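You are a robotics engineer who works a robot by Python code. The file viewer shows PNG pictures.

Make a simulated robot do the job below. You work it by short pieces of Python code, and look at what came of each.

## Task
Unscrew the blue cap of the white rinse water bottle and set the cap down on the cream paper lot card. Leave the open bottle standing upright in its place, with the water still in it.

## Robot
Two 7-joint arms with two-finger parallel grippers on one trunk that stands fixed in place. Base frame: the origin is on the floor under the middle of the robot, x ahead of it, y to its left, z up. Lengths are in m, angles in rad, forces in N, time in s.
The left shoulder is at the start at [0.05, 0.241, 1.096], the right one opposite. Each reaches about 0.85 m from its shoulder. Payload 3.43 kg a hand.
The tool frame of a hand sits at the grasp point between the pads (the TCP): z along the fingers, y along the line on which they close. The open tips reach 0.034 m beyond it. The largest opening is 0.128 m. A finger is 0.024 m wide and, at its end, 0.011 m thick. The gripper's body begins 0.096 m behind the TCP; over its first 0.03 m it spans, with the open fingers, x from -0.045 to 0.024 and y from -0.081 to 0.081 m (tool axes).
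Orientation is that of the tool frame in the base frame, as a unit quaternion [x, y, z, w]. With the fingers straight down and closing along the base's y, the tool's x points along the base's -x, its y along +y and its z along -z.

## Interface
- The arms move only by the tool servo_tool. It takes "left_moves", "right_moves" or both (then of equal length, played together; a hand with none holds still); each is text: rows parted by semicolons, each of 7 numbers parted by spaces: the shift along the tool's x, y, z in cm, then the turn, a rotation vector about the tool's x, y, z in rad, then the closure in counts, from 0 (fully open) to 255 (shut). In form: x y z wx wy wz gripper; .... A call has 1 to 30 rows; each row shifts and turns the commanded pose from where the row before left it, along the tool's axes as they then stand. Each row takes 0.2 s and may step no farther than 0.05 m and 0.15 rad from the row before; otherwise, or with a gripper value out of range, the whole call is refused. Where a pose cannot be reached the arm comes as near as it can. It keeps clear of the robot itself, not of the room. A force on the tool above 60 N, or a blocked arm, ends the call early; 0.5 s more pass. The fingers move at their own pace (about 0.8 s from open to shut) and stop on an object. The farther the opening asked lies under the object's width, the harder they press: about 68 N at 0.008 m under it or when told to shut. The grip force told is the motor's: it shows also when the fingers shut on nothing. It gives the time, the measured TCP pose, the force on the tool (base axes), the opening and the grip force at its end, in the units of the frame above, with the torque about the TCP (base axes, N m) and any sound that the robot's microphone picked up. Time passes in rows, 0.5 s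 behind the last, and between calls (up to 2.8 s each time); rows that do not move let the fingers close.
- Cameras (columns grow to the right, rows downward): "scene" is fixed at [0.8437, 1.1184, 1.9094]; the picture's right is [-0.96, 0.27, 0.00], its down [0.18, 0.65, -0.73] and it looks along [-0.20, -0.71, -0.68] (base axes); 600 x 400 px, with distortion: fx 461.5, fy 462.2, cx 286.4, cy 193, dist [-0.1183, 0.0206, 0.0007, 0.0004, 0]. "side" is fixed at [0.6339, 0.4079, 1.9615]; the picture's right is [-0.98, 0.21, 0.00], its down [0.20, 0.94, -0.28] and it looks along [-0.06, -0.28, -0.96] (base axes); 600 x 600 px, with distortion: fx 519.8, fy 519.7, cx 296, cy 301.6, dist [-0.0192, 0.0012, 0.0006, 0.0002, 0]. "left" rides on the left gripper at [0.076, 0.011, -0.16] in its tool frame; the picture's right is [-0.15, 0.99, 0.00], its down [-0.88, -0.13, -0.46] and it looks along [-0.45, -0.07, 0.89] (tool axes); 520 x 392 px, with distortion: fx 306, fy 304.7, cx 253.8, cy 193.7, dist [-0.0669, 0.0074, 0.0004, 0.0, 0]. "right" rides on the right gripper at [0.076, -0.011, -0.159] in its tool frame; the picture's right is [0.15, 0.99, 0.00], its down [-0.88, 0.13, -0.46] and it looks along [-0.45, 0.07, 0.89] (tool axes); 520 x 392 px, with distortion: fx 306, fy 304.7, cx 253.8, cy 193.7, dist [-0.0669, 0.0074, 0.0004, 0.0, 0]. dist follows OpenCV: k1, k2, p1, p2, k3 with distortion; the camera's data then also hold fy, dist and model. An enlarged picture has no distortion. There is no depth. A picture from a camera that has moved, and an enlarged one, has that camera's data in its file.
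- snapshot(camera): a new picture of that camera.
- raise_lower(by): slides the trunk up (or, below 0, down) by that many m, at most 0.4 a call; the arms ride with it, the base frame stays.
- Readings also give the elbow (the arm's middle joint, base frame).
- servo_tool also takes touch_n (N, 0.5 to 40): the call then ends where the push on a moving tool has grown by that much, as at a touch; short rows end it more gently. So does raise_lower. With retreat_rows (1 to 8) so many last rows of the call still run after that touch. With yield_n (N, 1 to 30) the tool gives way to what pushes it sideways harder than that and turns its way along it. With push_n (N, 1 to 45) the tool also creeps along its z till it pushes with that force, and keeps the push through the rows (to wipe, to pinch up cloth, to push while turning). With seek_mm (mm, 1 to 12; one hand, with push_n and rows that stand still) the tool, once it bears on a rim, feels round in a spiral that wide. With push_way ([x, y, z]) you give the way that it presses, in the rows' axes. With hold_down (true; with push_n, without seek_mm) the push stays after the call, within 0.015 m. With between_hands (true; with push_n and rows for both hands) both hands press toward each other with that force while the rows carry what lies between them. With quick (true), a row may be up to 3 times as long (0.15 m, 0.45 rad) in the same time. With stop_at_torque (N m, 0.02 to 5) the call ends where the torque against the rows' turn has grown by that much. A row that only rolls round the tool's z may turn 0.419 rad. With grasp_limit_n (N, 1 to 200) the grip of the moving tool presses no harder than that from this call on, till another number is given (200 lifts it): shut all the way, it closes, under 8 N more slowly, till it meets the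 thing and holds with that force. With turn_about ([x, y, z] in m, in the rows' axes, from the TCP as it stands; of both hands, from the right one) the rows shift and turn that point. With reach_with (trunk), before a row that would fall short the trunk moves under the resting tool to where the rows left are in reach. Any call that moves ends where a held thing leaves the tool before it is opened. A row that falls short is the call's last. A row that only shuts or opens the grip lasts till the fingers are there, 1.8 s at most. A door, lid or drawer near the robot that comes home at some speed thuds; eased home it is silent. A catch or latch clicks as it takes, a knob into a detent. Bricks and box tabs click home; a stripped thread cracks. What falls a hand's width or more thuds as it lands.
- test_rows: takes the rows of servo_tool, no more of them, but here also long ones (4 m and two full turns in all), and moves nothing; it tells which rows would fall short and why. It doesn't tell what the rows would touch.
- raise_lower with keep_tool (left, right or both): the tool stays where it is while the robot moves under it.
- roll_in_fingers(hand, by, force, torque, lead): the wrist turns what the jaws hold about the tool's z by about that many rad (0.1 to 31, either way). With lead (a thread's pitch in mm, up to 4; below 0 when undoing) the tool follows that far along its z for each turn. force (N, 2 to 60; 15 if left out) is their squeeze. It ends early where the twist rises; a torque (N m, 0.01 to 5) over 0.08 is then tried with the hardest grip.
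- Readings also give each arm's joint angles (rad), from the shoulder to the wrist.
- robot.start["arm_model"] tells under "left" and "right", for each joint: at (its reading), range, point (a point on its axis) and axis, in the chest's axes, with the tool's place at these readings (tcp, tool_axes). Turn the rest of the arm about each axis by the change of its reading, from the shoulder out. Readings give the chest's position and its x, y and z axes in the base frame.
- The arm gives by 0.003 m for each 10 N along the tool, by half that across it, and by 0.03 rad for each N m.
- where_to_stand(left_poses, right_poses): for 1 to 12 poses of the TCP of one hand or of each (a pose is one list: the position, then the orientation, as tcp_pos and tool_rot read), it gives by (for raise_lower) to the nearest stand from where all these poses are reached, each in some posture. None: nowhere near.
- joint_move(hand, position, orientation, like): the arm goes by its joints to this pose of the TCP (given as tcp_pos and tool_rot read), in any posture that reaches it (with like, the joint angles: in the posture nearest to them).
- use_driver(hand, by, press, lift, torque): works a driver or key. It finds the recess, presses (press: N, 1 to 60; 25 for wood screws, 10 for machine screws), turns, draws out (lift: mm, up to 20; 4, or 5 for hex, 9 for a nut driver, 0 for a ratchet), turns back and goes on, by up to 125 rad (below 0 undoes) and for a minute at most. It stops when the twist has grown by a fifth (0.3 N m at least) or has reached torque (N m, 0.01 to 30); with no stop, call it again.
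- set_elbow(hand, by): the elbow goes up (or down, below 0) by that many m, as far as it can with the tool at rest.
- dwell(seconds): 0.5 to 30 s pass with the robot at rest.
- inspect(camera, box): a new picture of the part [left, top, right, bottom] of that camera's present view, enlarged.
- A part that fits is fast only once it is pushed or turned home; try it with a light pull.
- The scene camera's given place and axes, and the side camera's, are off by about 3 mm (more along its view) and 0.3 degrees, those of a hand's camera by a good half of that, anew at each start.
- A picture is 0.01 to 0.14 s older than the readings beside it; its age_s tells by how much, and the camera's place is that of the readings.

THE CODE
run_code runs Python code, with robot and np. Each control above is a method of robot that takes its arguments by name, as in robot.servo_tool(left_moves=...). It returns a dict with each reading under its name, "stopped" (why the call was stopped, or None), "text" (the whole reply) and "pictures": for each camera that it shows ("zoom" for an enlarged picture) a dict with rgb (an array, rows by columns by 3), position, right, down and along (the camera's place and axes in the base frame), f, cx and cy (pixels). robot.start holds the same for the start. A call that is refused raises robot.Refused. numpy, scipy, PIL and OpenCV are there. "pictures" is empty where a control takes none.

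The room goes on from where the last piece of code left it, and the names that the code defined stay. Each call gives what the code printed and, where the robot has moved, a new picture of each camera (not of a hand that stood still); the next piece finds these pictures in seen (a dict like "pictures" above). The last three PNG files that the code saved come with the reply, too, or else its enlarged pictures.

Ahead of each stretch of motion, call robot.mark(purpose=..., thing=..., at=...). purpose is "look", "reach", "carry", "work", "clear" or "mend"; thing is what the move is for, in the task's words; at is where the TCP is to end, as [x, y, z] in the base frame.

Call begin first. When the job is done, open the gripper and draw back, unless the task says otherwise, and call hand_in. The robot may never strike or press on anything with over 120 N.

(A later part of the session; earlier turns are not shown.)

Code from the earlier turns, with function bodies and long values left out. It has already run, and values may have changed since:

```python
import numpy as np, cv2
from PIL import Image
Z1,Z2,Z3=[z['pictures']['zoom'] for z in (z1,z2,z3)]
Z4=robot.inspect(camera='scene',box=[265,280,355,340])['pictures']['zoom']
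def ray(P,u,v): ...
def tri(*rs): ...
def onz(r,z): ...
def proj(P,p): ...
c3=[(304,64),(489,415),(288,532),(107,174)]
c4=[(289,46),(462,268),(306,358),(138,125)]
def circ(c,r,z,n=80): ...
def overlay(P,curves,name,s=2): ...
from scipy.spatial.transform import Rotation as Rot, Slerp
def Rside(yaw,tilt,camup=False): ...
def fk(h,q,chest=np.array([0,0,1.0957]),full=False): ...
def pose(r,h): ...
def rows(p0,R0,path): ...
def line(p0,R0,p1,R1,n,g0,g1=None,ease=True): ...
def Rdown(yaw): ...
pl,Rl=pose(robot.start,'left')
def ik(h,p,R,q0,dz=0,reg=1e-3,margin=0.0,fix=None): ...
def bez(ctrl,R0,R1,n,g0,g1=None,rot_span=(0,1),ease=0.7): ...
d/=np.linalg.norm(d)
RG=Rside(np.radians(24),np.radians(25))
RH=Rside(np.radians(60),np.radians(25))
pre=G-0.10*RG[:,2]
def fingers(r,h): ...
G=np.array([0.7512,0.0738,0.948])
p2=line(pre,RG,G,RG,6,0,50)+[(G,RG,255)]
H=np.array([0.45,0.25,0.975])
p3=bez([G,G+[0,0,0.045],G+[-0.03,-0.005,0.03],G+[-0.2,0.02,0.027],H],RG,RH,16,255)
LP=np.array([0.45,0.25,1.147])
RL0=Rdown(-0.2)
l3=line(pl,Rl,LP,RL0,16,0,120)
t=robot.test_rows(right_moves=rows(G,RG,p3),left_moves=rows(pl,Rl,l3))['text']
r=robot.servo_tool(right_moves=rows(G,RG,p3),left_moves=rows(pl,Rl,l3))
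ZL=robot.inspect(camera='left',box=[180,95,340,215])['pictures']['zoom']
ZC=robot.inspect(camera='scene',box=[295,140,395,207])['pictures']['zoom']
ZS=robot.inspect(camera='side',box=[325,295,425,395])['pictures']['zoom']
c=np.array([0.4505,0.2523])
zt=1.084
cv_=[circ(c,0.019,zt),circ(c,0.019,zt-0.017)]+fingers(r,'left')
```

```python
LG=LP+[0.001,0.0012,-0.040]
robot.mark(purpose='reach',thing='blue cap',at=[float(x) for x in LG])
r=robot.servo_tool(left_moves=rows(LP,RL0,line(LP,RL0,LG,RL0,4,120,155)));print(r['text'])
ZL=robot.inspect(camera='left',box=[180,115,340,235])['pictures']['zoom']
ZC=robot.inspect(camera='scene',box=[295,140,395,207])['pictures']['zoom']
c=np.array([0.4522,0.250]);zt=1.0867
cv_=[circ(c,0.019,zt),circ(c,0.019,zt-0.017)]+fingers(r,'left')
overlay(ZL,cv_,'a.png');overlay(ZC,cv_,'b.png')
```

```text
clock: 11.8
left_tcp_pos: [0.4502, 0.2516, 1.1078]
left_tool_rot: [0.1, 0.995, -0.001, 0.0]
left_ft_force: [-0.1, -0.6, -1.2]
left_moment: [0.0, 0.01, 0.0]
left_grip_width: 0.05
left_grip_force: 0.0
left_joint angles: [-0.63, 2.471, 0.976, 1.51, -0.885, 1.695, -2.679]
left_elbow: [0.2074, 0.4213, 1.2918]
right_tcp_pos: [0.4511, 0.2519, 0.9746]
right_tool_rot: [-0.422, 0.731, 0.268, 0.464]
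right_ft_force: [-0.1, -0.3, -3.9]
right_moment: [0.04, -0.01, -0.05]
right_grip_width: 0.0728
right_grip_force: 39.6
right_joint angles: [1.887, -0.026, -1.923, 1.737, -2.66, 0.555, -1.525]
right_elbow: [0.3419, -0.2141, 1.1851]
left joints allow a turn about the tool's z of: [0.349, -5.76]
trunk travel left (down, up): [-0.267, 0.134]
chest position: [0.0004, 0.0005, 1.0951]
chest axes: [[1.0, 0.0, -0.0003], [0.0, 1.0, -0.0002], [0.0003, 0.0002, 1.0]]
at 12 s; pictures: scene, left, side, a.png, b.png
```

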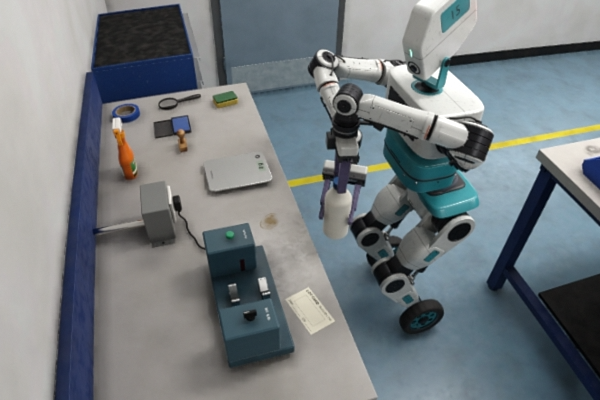

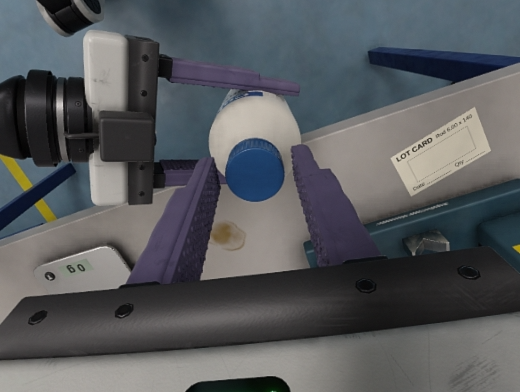

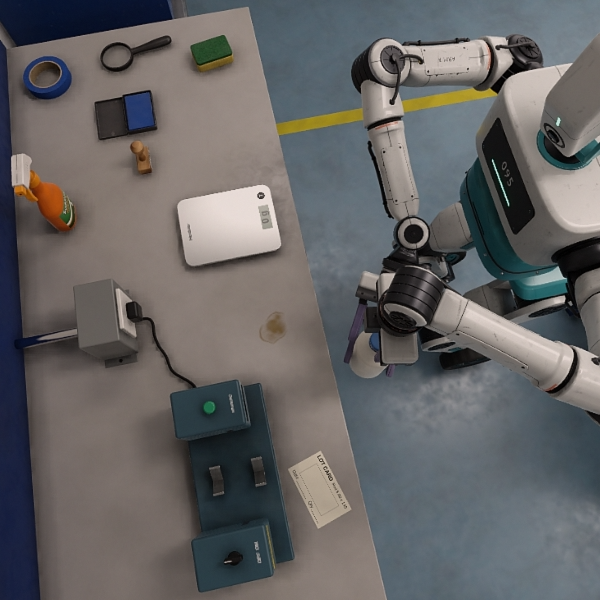

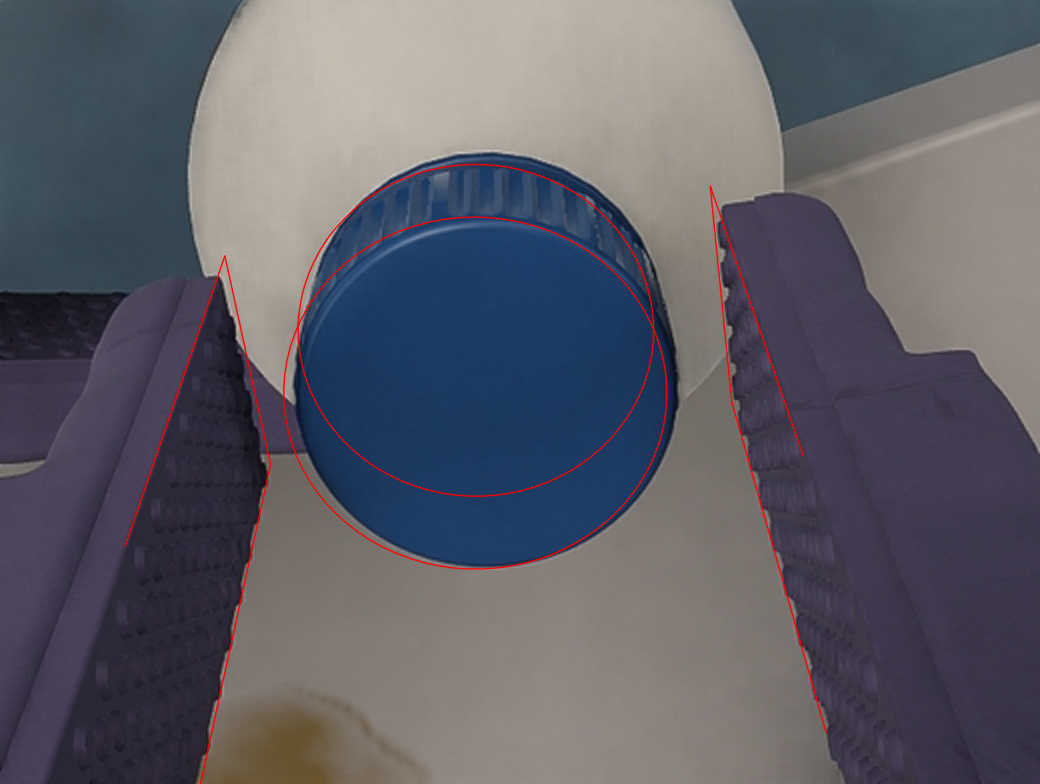

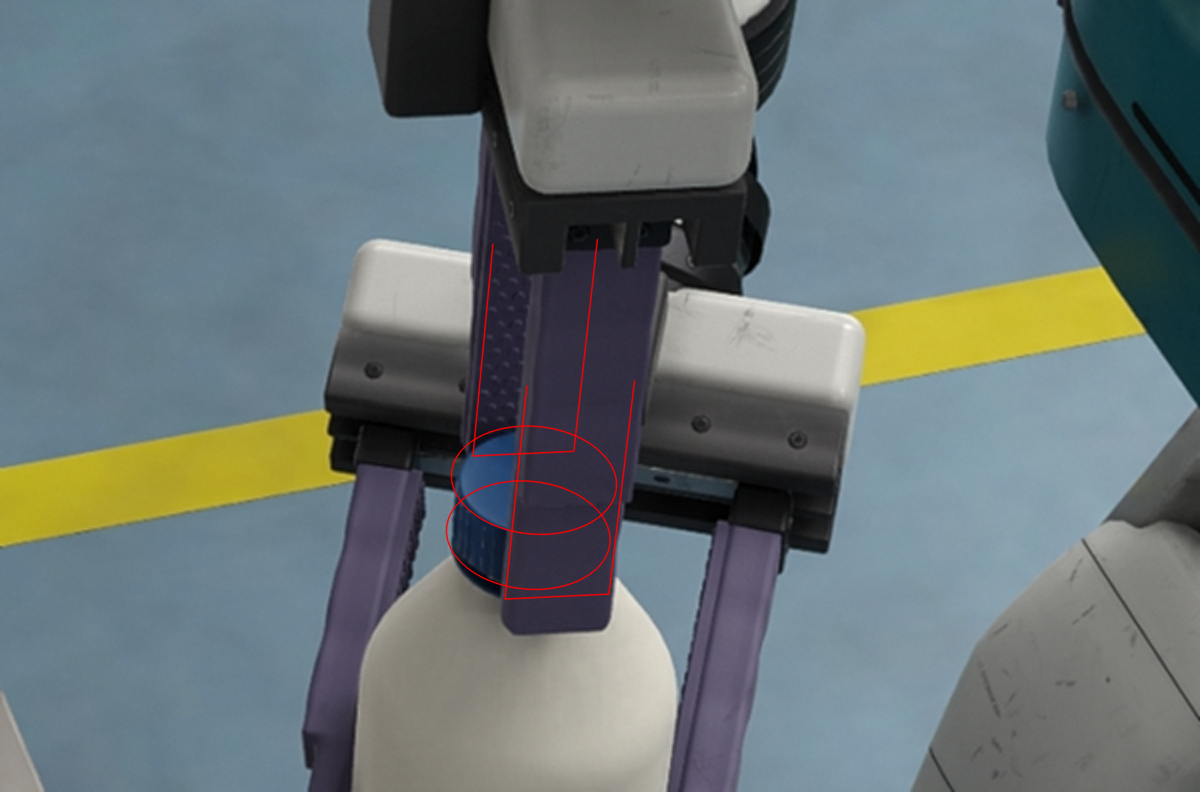

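```python
def show(r):
    print('stopped',r['stopped'])
    for h in ('left','right'):
        print(h,r[h+'_tcp_pos'],r[h+'_tool_rot'],'F',r[h+'_ft_force'],'M',r[h+'_moment'],'w',r[h+'_grip_width'],r[h+'_grip_force'],r[h+'_joint angles'])
    print([l for l in r['text'].split('\n') if not l.startswith(('left_','right_','chest','trunk'))])
r=robot.servo_tool(left_moves='0 0 0 0 0 0 255',grasp_limit_n=50);show(r)
assert 0.033<r['left_grip_width']<0.041
robot.mark(purpose='work',thing='blue cap',at=[float(x) for x in LG+[0,0,0.003]])
turned=0.0;lead=0.003
def turn_rows(steps): return '; '.join(f'0 0 {-100*lead*s/(2*np.pi):.4f} 0 0 {-s} 255' for s in steps)
st=[0.08,0.12,0.16,0.2,0.24]
r=robot.servo_tool(left_moves=turn_rows(st),stop_at_torque=2.5);show(r);turned+=sum(st)
Image.fromarray(robot.snapshot(camera='right')['pictures']['right']['rgb']).save('a.png')
```

```text
stopped None
left [0.4498, 0.2519, 1.1073] [0.1, 0.995, -0.003, -0.002] F [0.1, -2.0, 1.1] M [-0.04, 0.0, 0.0] w 0.0365 40.6 [-0.63, 2.468, 0.974, 1.511, -0.883, 1.695, -2.681]
right [0.4506, 0.2503, 0.9746] [-0.421, 0.733, 0.266, 0.464] F [0.9, 1.6, -3.2] M [-0.13, 0.03, 0.01] w 0.0728 40.0 [1.89, -0.026, -1.925, 1.737, -2.655, 0.552, -1.527]
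['clock: 13.3', "left joints allow a turn about the tool's z of: [0.349, -5.76]"]
stopped None
left [0.4499, 0.2511, 1.1078] [-0.297, 0.955, 0.0, -0.001] F [-1.3, -1.7, 1.1] M [-0.16, 0.08, 0.02] w 0.0365 40.9 [-0.579, 2.501, 0.89, 1.51, -0.834, 1.656, -1.909]
right [0.4507, 0.2502, 0.9746] [-0.422, 0.732, 0.267, 0.463] F [0.4, 2.0, -5.5] M [-0.07, 0.01, 0.04] w 0.0728 39.9 [1.888, -0.026, -1.925, 1.737, -2.656, 0.553, -1.527]
['clock: 14.7', "left joints allow a turn about the tool's z of: [1.222, -4.887]"]
at 15 s; pictures: scene, left, side, a.png
```

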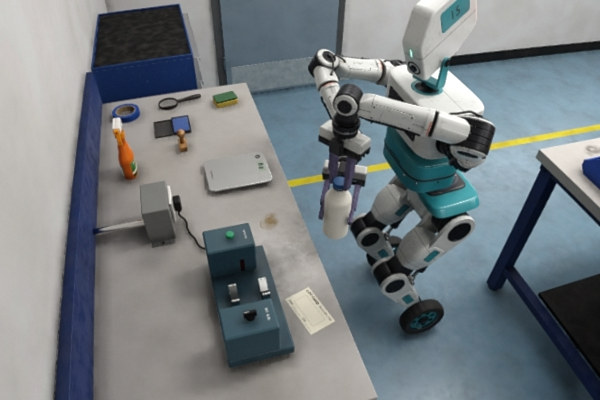

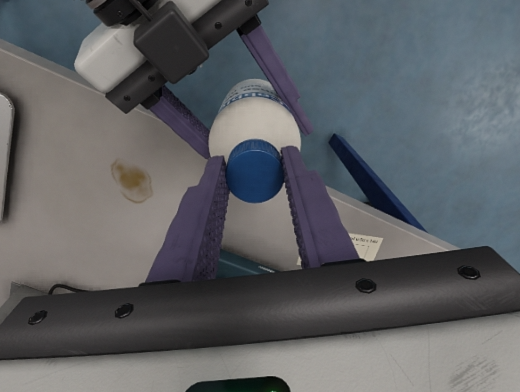

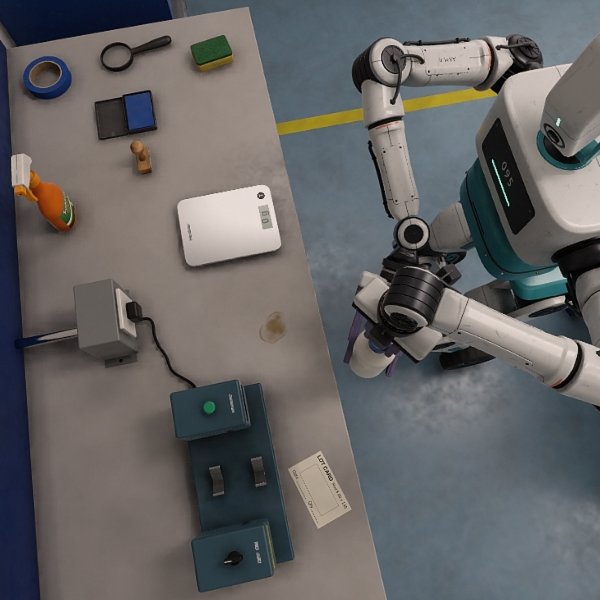

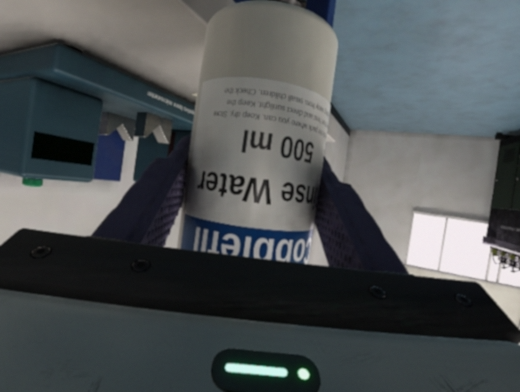

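```python
st=[0.2]+[0.35]*12+[0.2]
r=robot.servo_tool(left_moves=turn_rows(st),stop_at_torque=1.5);show(r);turned+=sum(st)
ZC=robot.inspect(camera='scene',box=[295,150,395,217])['pictures']['zoom']
ZL=robot.inspect(camera='left',box=[190,105,320,205])['pictures']['zoom']
```

```text
stopped None
left [0.4512, 0.2525, 1.1092] [0.514, 0.858, -0.001, 0.001] F [0.4, -1.4, -0.7] M [-0.03, 0.02, -0.02] w 0.0365 41.3 [-0.555, 2.513, 0.857, 1.504, -0.812, 1.646, 2.672]
right [0.4506, 0.2504, 0.9748] [-0.421, 0.731, 0.268, 0.464] F [0.4, 1.4, -4.5] M [-0.1, -0.01, 0.0] w 0.0728 39.7 [1.885, -0.024, -1.923, 1.738, -2.663, 0.553, -1.525]
['clock: 17.9', "left joints allow a turn about the tool's z of: [5.76, -0.349]"]
at 18 s; pictures: scene, left, side, 063_zoom.png, 064_zoom.png
```

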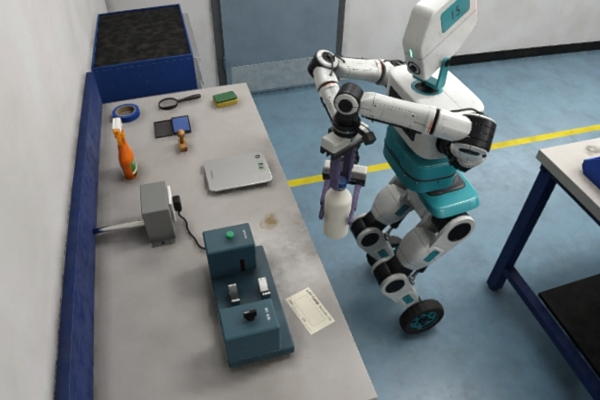

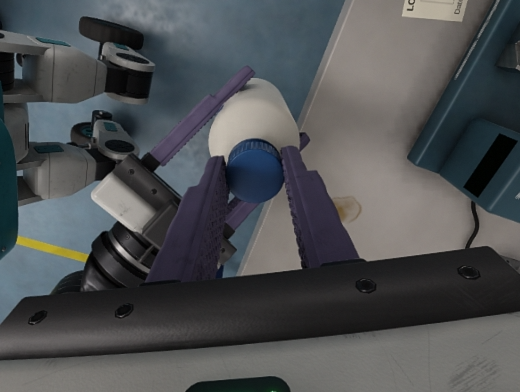

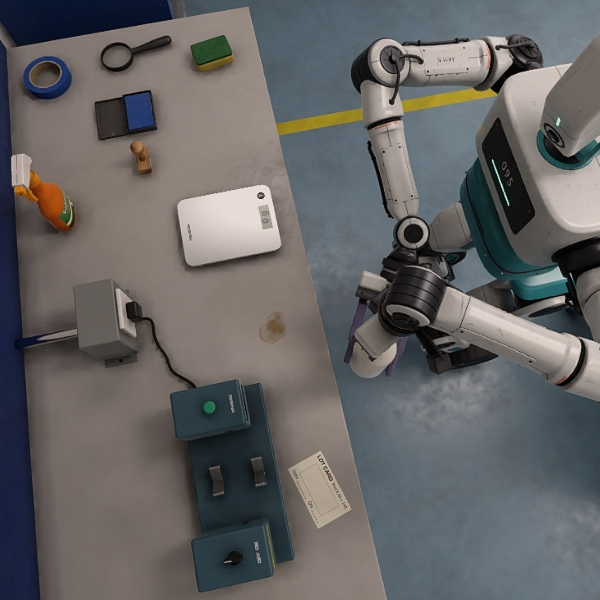

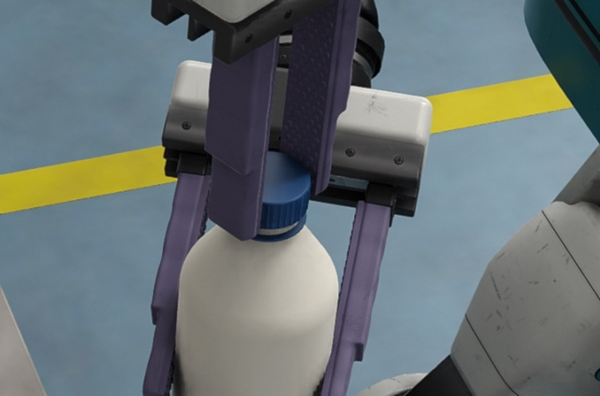

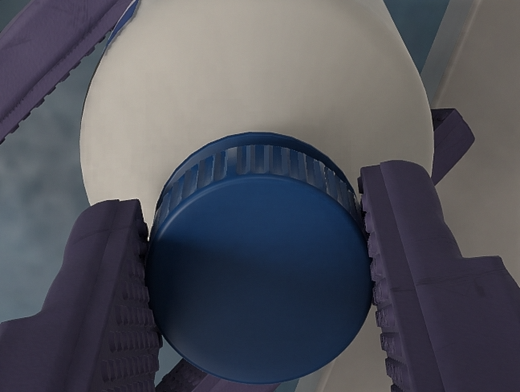

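```python
up=[0.12]*6+[0.2,0.3,0.4,0.5,0.5,0.4]
robot.mark(purpose='work',thing='blue cap',at=[0.451,0.251,1.14])
r=robot.servo_tool(left_moves='; '.join(f'0 0 {-u} 0 0 0 255' for u in up),touch_n=4);show(r)
ZC=robot.inspect(camera='scene',box=[295,150,395,217])['pictures']['zoom']
ZL=robot.inspect(camera='left',box=[190,105,320,205])['pictures']['zoom']
```

```text
stopped None
left [0.4503, 0.2511, 1.1403] [0.515, 0.857, -0.002, 0.002] F [-0.5, -0.2, 0.5] M [0.0, 0.0, 0.0] w 0.0365 40.7 [-0.531, 2.552, 0.866, 1.417, -0.778, 1.714, 2.635]
right [0.4504, 0.2501, 0.9747] [-0.42, 0.731, 0.27, 0.466] F [0.9, -1.1, -4.2] M [-0.06, -0.01, 0.01] w 0.0728 39.7 [1.88, -0.021, -1.92, 1.74, -2.67, 0.555, -1.524]
['clock: 20.6', "left joints allow a turn about the tool's z of: [5.76, -0.349]"]
at 21 s; pictures: scene, left, side, 067_zoom.png, 068_zoom.png
```

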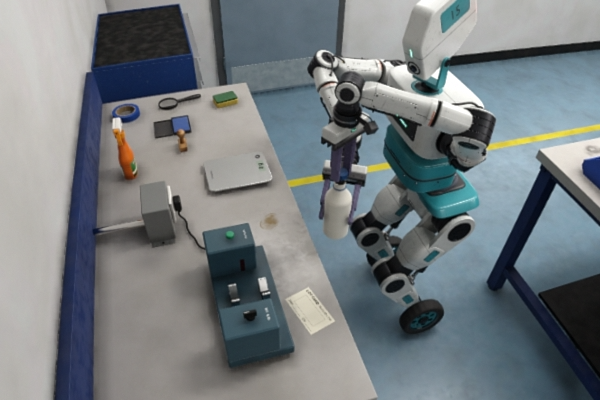

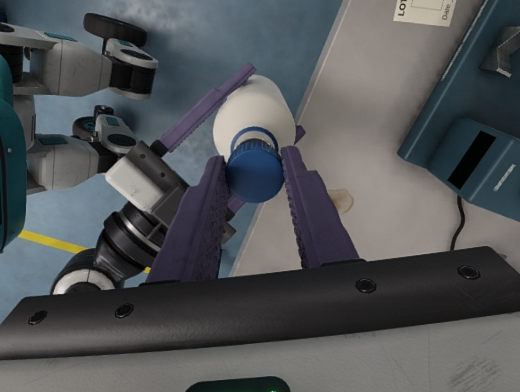

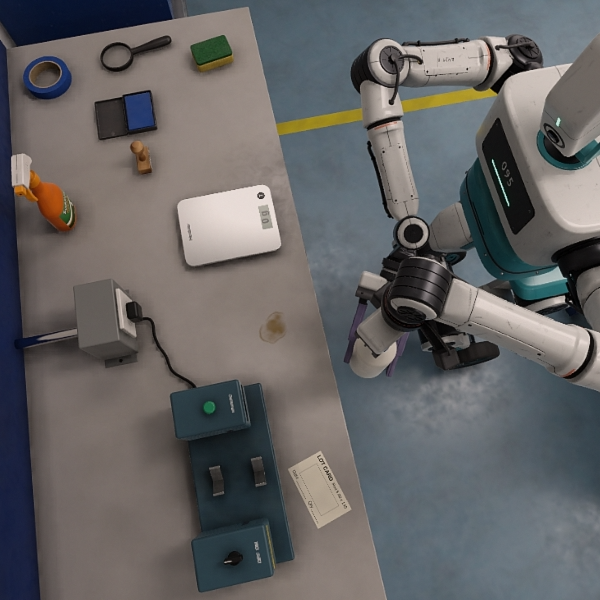

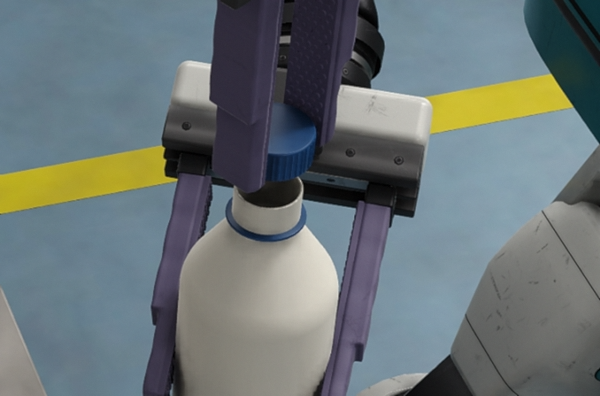

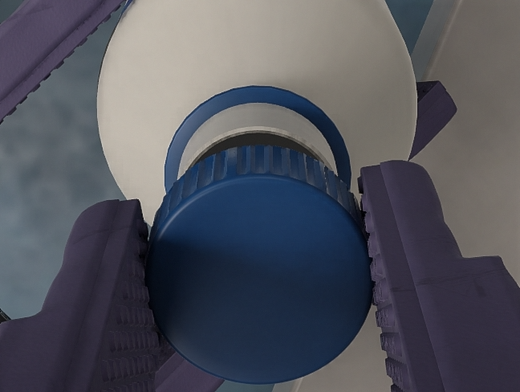

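```python
L1=LG+[0,0,lead*turned/(2*np.pi)+sum(up)/100];RL1=Rdown(-0.2+turned)
K=np.array([0.594,0.477,0.896])
RC=Rot.from_rotvec(np.cross([0,0,-1],d)*np.radians(3)).as_matrix()@Rdown(3.55)
KH=K+[0,0,0.018]
lb=bez([L1,L1+[0.03,0.12,0.0],KH+[-0.02,-0.005,0.15],KH],RL1,RC,22,255,ease=0.85)
GH=G+[0,0,0.008]
rb=bez([H,G+[-0.2,0.02,0.027],G+[-0.03,-0.005,0.028],G+[0,0,0.035],GH],RH,RG,22,255,ease=0.9)
t=robot.test_rows(left_moves=rows(L1,RL1,lb+[(K-[0,0,0.006],RC,255)]),right_moves=rows(H,RH,rb+[(G,RG,255)]))['text'];print(t)
assert 'every row' in t
robot.mark(purpose='carry',thing='blue cap to the lot card, and the open bottle back to its place',at=[float(x) for x in K])
r=robot.servo_tool(left_moves=rows(L1,RL1,lb),right_moves=rows(H,RH,rb));show(r);print(KH,GH)
ZC=robot.inspect(camera='scene',box=[265,275,365,342])['pictures']['zoom']
ZL=robot.inspect(camera='left',box=[130,80,380,270])['pictures']['zoom']
```

```text
every row is in reach
stopped None
left [0.5936, 0.475, 0.9139] [0.979, 0.201, 0.027, -0.006] F [-0.4, 0.2, 1.0] M [-0.01, -0.01, 0.02] w 0.0365 41.1 [-1.164, 2.478, 0.691, 0.745, -0.915, 1.374, 0.295]
right [0.7505, 0.0731, 0.9551] [-0.176, 0.825, 0.111, 0.526] F [0.2, -0.1, -4.2] M [0.02, 0.01, 0.01] w 0.0728 40.1 [1.789, -0.028, -2.178, 0.991, -2.32, 0.401, -1.677]
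['clock: 25.6', "left joints allow a turn about the tool's z of: [3.316, -2.793]", "right joints allow a turn about the tool's z of: [5.76, -1.745]"]
[0.594 0.477 0.914] [0.7512 0.0738 0.956 ]
at 26 s; pictures: scene, right, left, side, 072_zoom.png, 073_zoom.png
```

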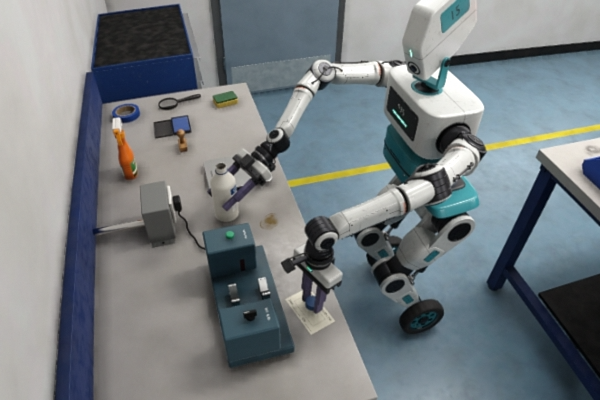

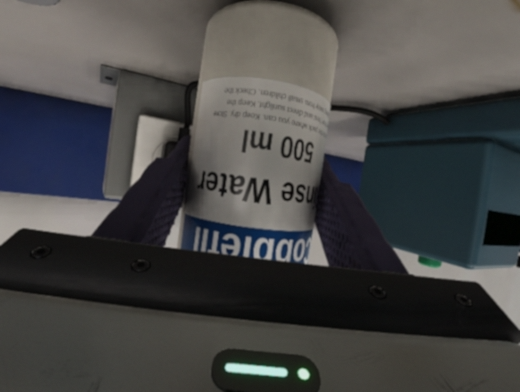

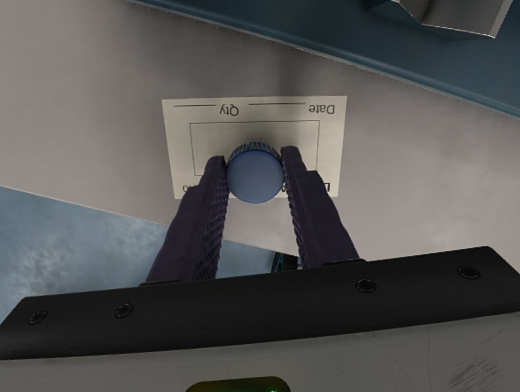

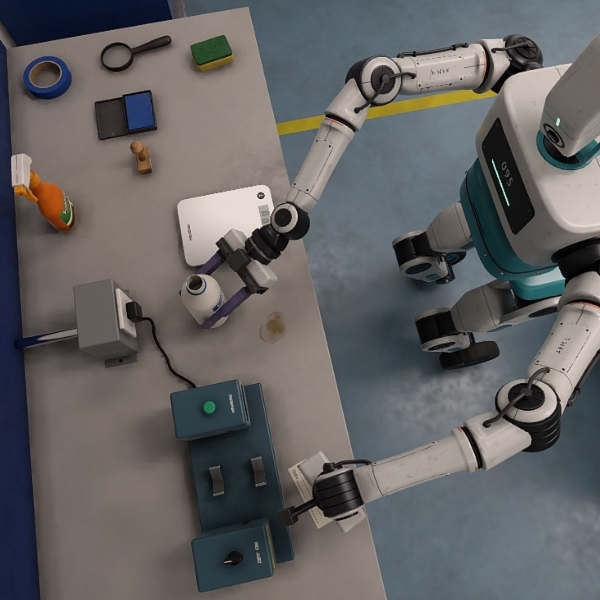

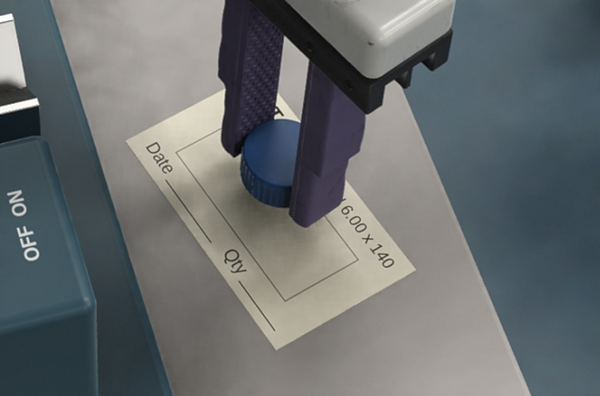

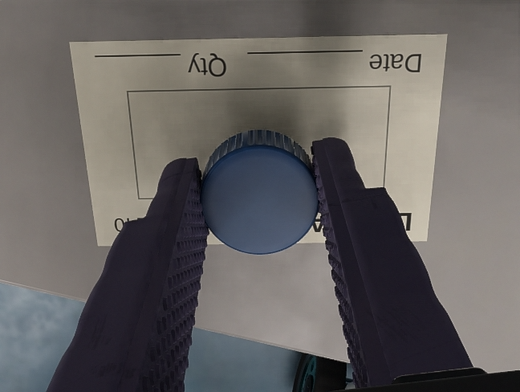

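```python
for a,b,c_ in ((c3[2],c4[2],(70,42)),(c3[3],c4[3],(447,34)),(c3[0],c4[0],(426,240)),(c3[1],c4[1],(97,246))):
    print(tri(ray(Z3,*a),ray(Z4,*b),ray(ZL,*c_)))
dn=np.cumsum([0.004,0.004,0.003]+[0.0015]*9)
pth=[(KH-[0,0,x],RC,255) for x in dn]
t=robot.test_rows(left_moves=rows(KH,RC,pth))['text'];print(t)
assert 'every row' in t
robot.mark(purpose='carry',thing='blue cap',at=[float(x) for x in K])
r=robot.servo_tool(left_moves=rows(KH,RC,pth),touch_n=2.5);show(r)
robot.mark(purpose='carry',thing='open bottle',at=[float(x) for x in G])
dn=np.cumsum([0.002,0.002,0.0015,0.001,0.001,0.001,0.001])
r=robot.servo_tool(right_moves=rows(GH,RG,[(GH-[0,0,x],RG,255) for x in dn]),touch_n=4);show(r)
ZC=robot.inspect(camera='scene',box=[265,275,365,342])['pictures']['zoom']
ZB=robot.inspect(camera='scene',box=[175,155,275,230])['pictures']['zoom']
```

```text
(array([0.6207, 0.5502, 0.8606]), [0.0015, 0.0003, 0.0012])
(array([0.6558, 0.4289, 0.8624]), [0.0008, 0.0009, 0.0017])
(array([0.5831, 0.408 , 0.8622]), [0.001, 0.0007, 0.0016])
(array([0.5479, 0.5293, 0.8615]), [0.0013, 0.0007, 0.0011])
every row is in reach
stopped stopped in row 11 (left hand): the force on the tool changed by as much as was asked; the commanded pose now lies on the row's line, as far along as the tool got
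left [0.5939, 0.4758, 0.8964] [0.979, 0.201, 0.027, -0.006] F [1.1, -1.2, 0.4] M [-0.01, -0.01, -0.01] w 0.0365 40.9 [-1.159, 2.505, 0.564, 0.764, -0.803, 1.302, 0.274]
right [0.7505, 0.073, 0.9552] [-0.177, 0.825, 0.112, 0.526] F [0.6, -0.2, -4.3] M [0.0, -0.02, -0.04] w 0.0728 40.2 [1.789, -0.028, -2.178, 0.991, -2.32, 0.401, -1.677]
['clock: 28.2', "left joints allow a turn about the tool's z of: [3.142, -2.793]", "stopped in row 11 (left hand): the force on the tool changed by as much as was asked; the commanded pose now lies on the row's line, as far along as the tool got"]
stopped stopped in row 7 (right hand): the force on the tool changed by as much as was asked; the commanded pose now lies on the row's line, as far along as the tool got
left [0.5937, 0.4759, 0.8964] [0.979, 0.201, 0.027, -0.006] F [0.3, 0.3, 0.9] M [-0.01, -0.02, 0.04] w 0.0365 40.8 [-1.159, 2.505, 0.565, 0.764, -0.803, 1.302, 0.274]
right [0.7524, 0.0724, 0.9479] [-0.177, 0.824, 0.112, 0.526] F [0.0, -0.8, -2.6] M [0.01, 0.0, 0.0] w 0.0728 40.1 [1.77, -0.028, -2.173, 0.986, -2.349, 0.403, -1.663]
['clock: 30.6', "right joints allow a turn about the tool's z of: [5.76, -1.745]", "stopped in row 7 (right hand): the force on the tool changed by as much as was asked; the commanded pose now lies on the row's line, as far along as the tool got"]
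at 31 s; pictures: scene, right, left, side, 078_zoom.png, 079_zoom.png
```

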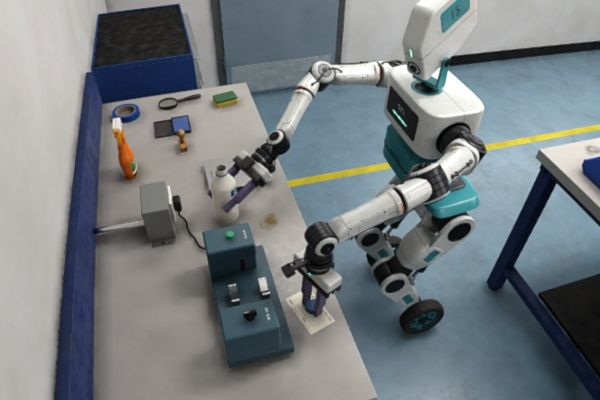

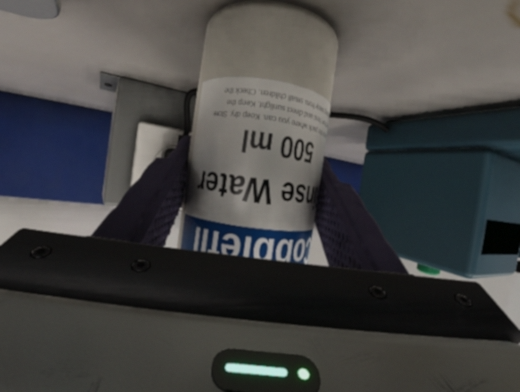

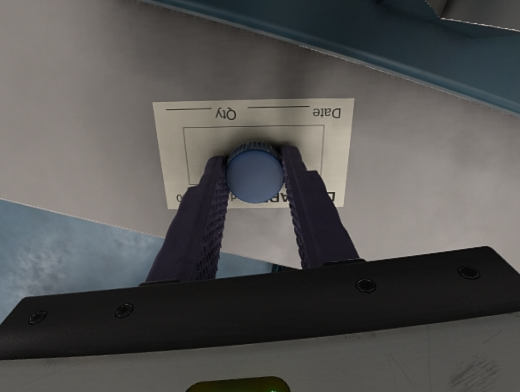

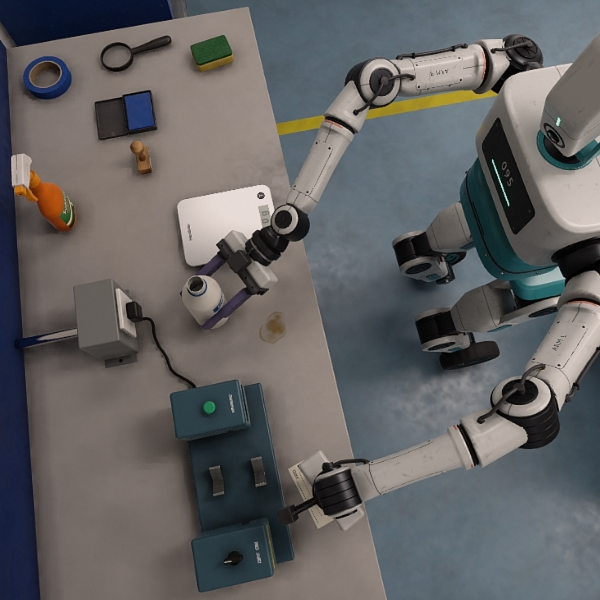

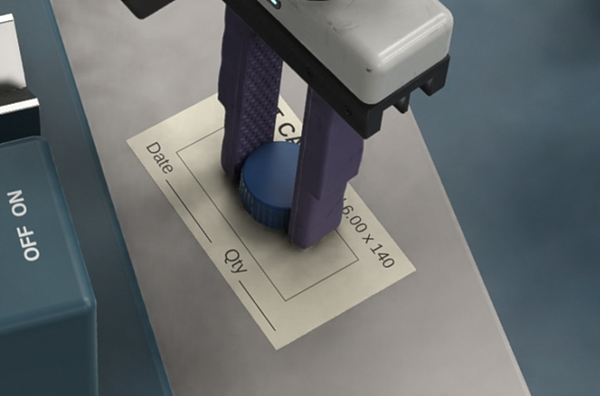

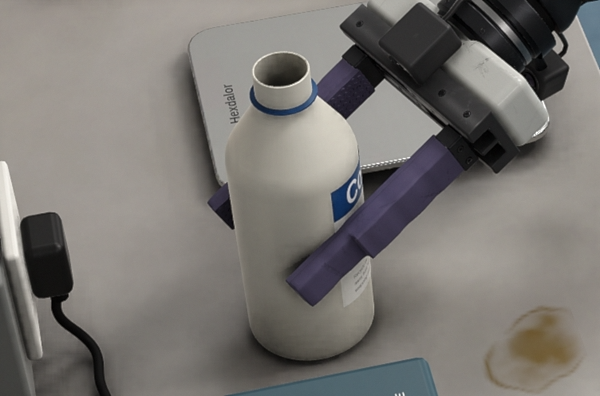

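```python
LE=K+[-0.06,-0.03,0.14];RE=G-0.17*RG[:,2]
lc=[(K,RC,110)]+bez([K,K+[0,0,0.07],LE],RC,RC,8,110)
rc=[(G,RG,0)]+line(G,RG,RE,RG,8,0)
t=robot.test_rows(left_moves=rows(K,RC,lc),right_moves=rows(G,RG,rc))['text'];print(t)
assert 'every row' in t
robot.mark(purpose='clear',thing='blue cap and open bottle',at=[float(x) for x in LE])
r=robot.servo_tool(left_moves=rows(K,RC,lc[:1]),right_moves=rows(G,RG,rc[:1]));show(r)
assert r['left_grip_width']>0.055 and r['right_grip_width']>0.11
r=robot.servo_tool(left_moves=rows(K,RC,lc[1:]),right_moves=rows(G,RG,rc[1:]));show(r)
ZC=robot.inspect(camera='scene',box=[265,275,365,342])['pictures']['zoom']
ZB=robot.inspect(camera='scene',box=[175,155,275,230])['pictures']['zoom']
ZS=robot.inspect(camera='side',box=[160,250,260,350])['pictures']['zoom']
```

```text
every row is in reach
stopped None
left [0.5937, 0.4758, 0.8963] [0.979, 0.202, 0.026, -0.006] F [0.5, -0.2, 0.5] M [0.0, -0.02, -0.02] w 0.0724 0.0 [-1.161, 2.505, 0.565, 0.763, -0.803, 1.304, 0.274]
right [0.7503, 0.0728, 0.9491] [-0.177, 0.824, 0.112, 0.526] F [0.5, 0.1, 0.6] M [-0.02, -0.02, -0.02] w 0.1282 0.1 [1.77, -0.026, -2.169, 0.99, -2.356, 0.407, -1.66]
['clock: 31.8', "left joints allow a turn about the tool's z of: [3.142, -2.793]", "right joints allow a turn about the tool's z of: [5.76, -1.745]"]
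stopped None
left [0.5338, 0.4458, 1.036] [0.979, 0.202, 0.026, -0.007] F [0.5, 0.1, -0.3] M [-0.02, -0.01, -0.01] w 0.0724 0.1 [-0.733, 2.409, 0.569, 1.094, -0.918, 1.515, 0.456]
right [0.6098, 0.0104, 1.0193] [-0.176, 0.825, 0.11, 0.526] F [-0.4, -0.2, 0.0] M [-0.03, 0.02, -0.02] w 0.1282 0.1 [2.065, 0.377, -2.075, 1.843, -2.52, 0.777, -1.445]
['clock: 33.9', "left joints allow a turn about the tool's z of: [3.491, -2.618]", "right joints allow a turn about the tool's z of: [5.585, -2.269]"]
at 34 s; pictures: scene, right, left, side, 084_zoom.png, 085_zoom.png, 086_zoom.png
```

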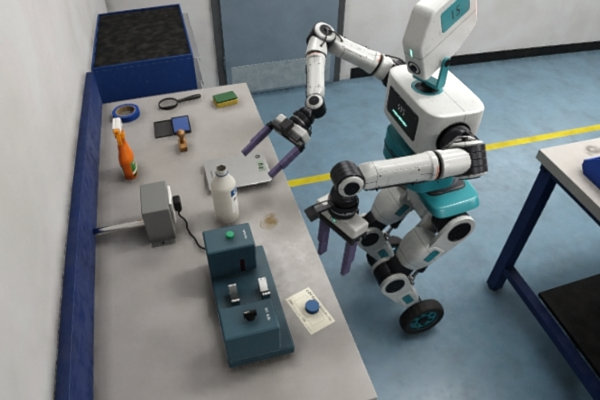

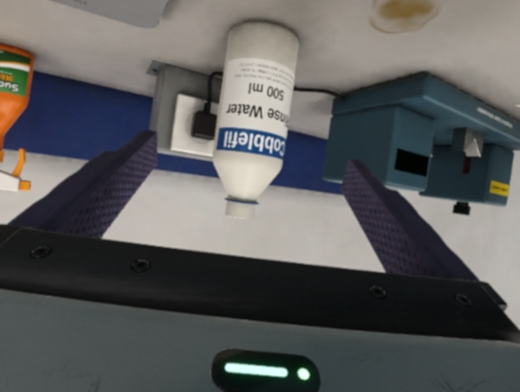

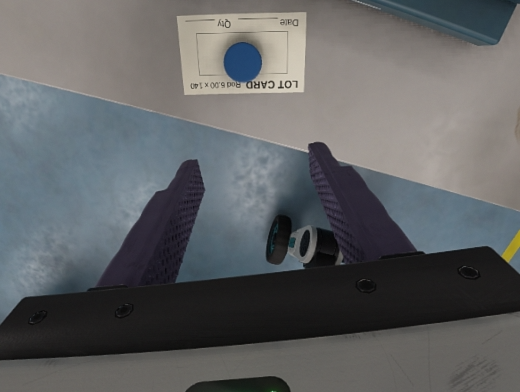

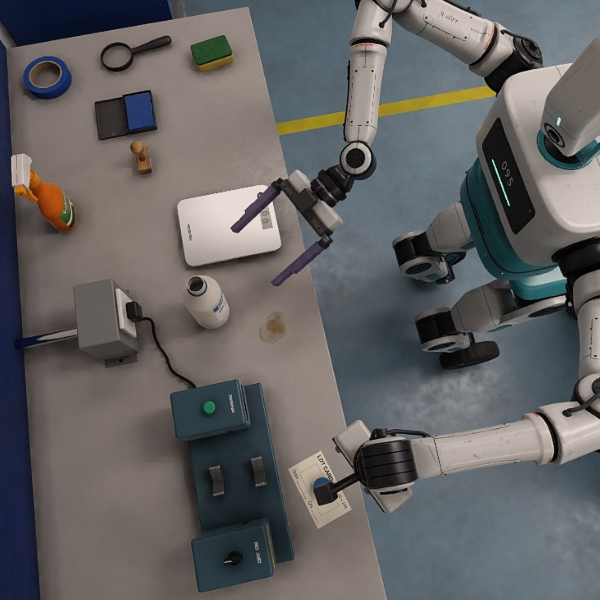

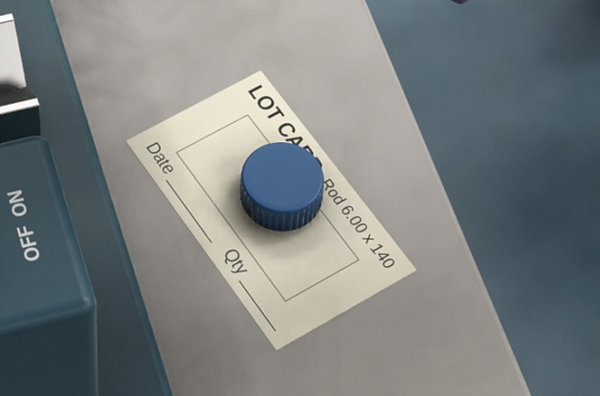

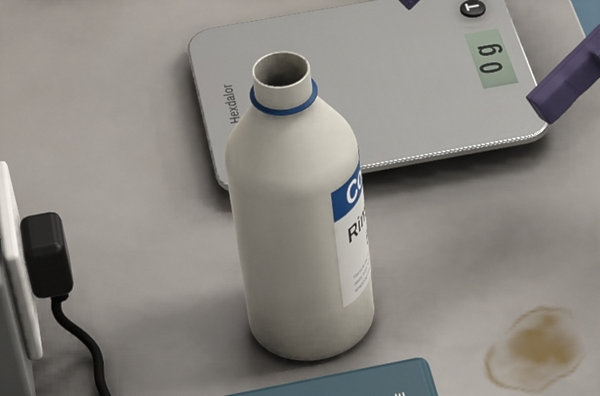

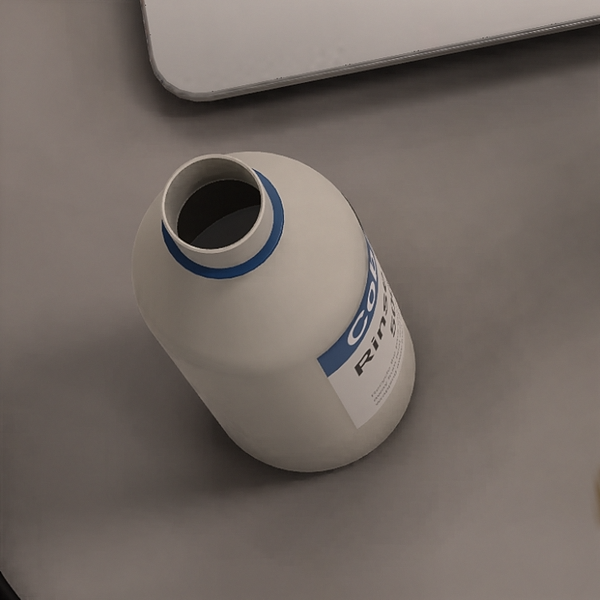

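Request:
hand_in()

```text
Handed in.
```

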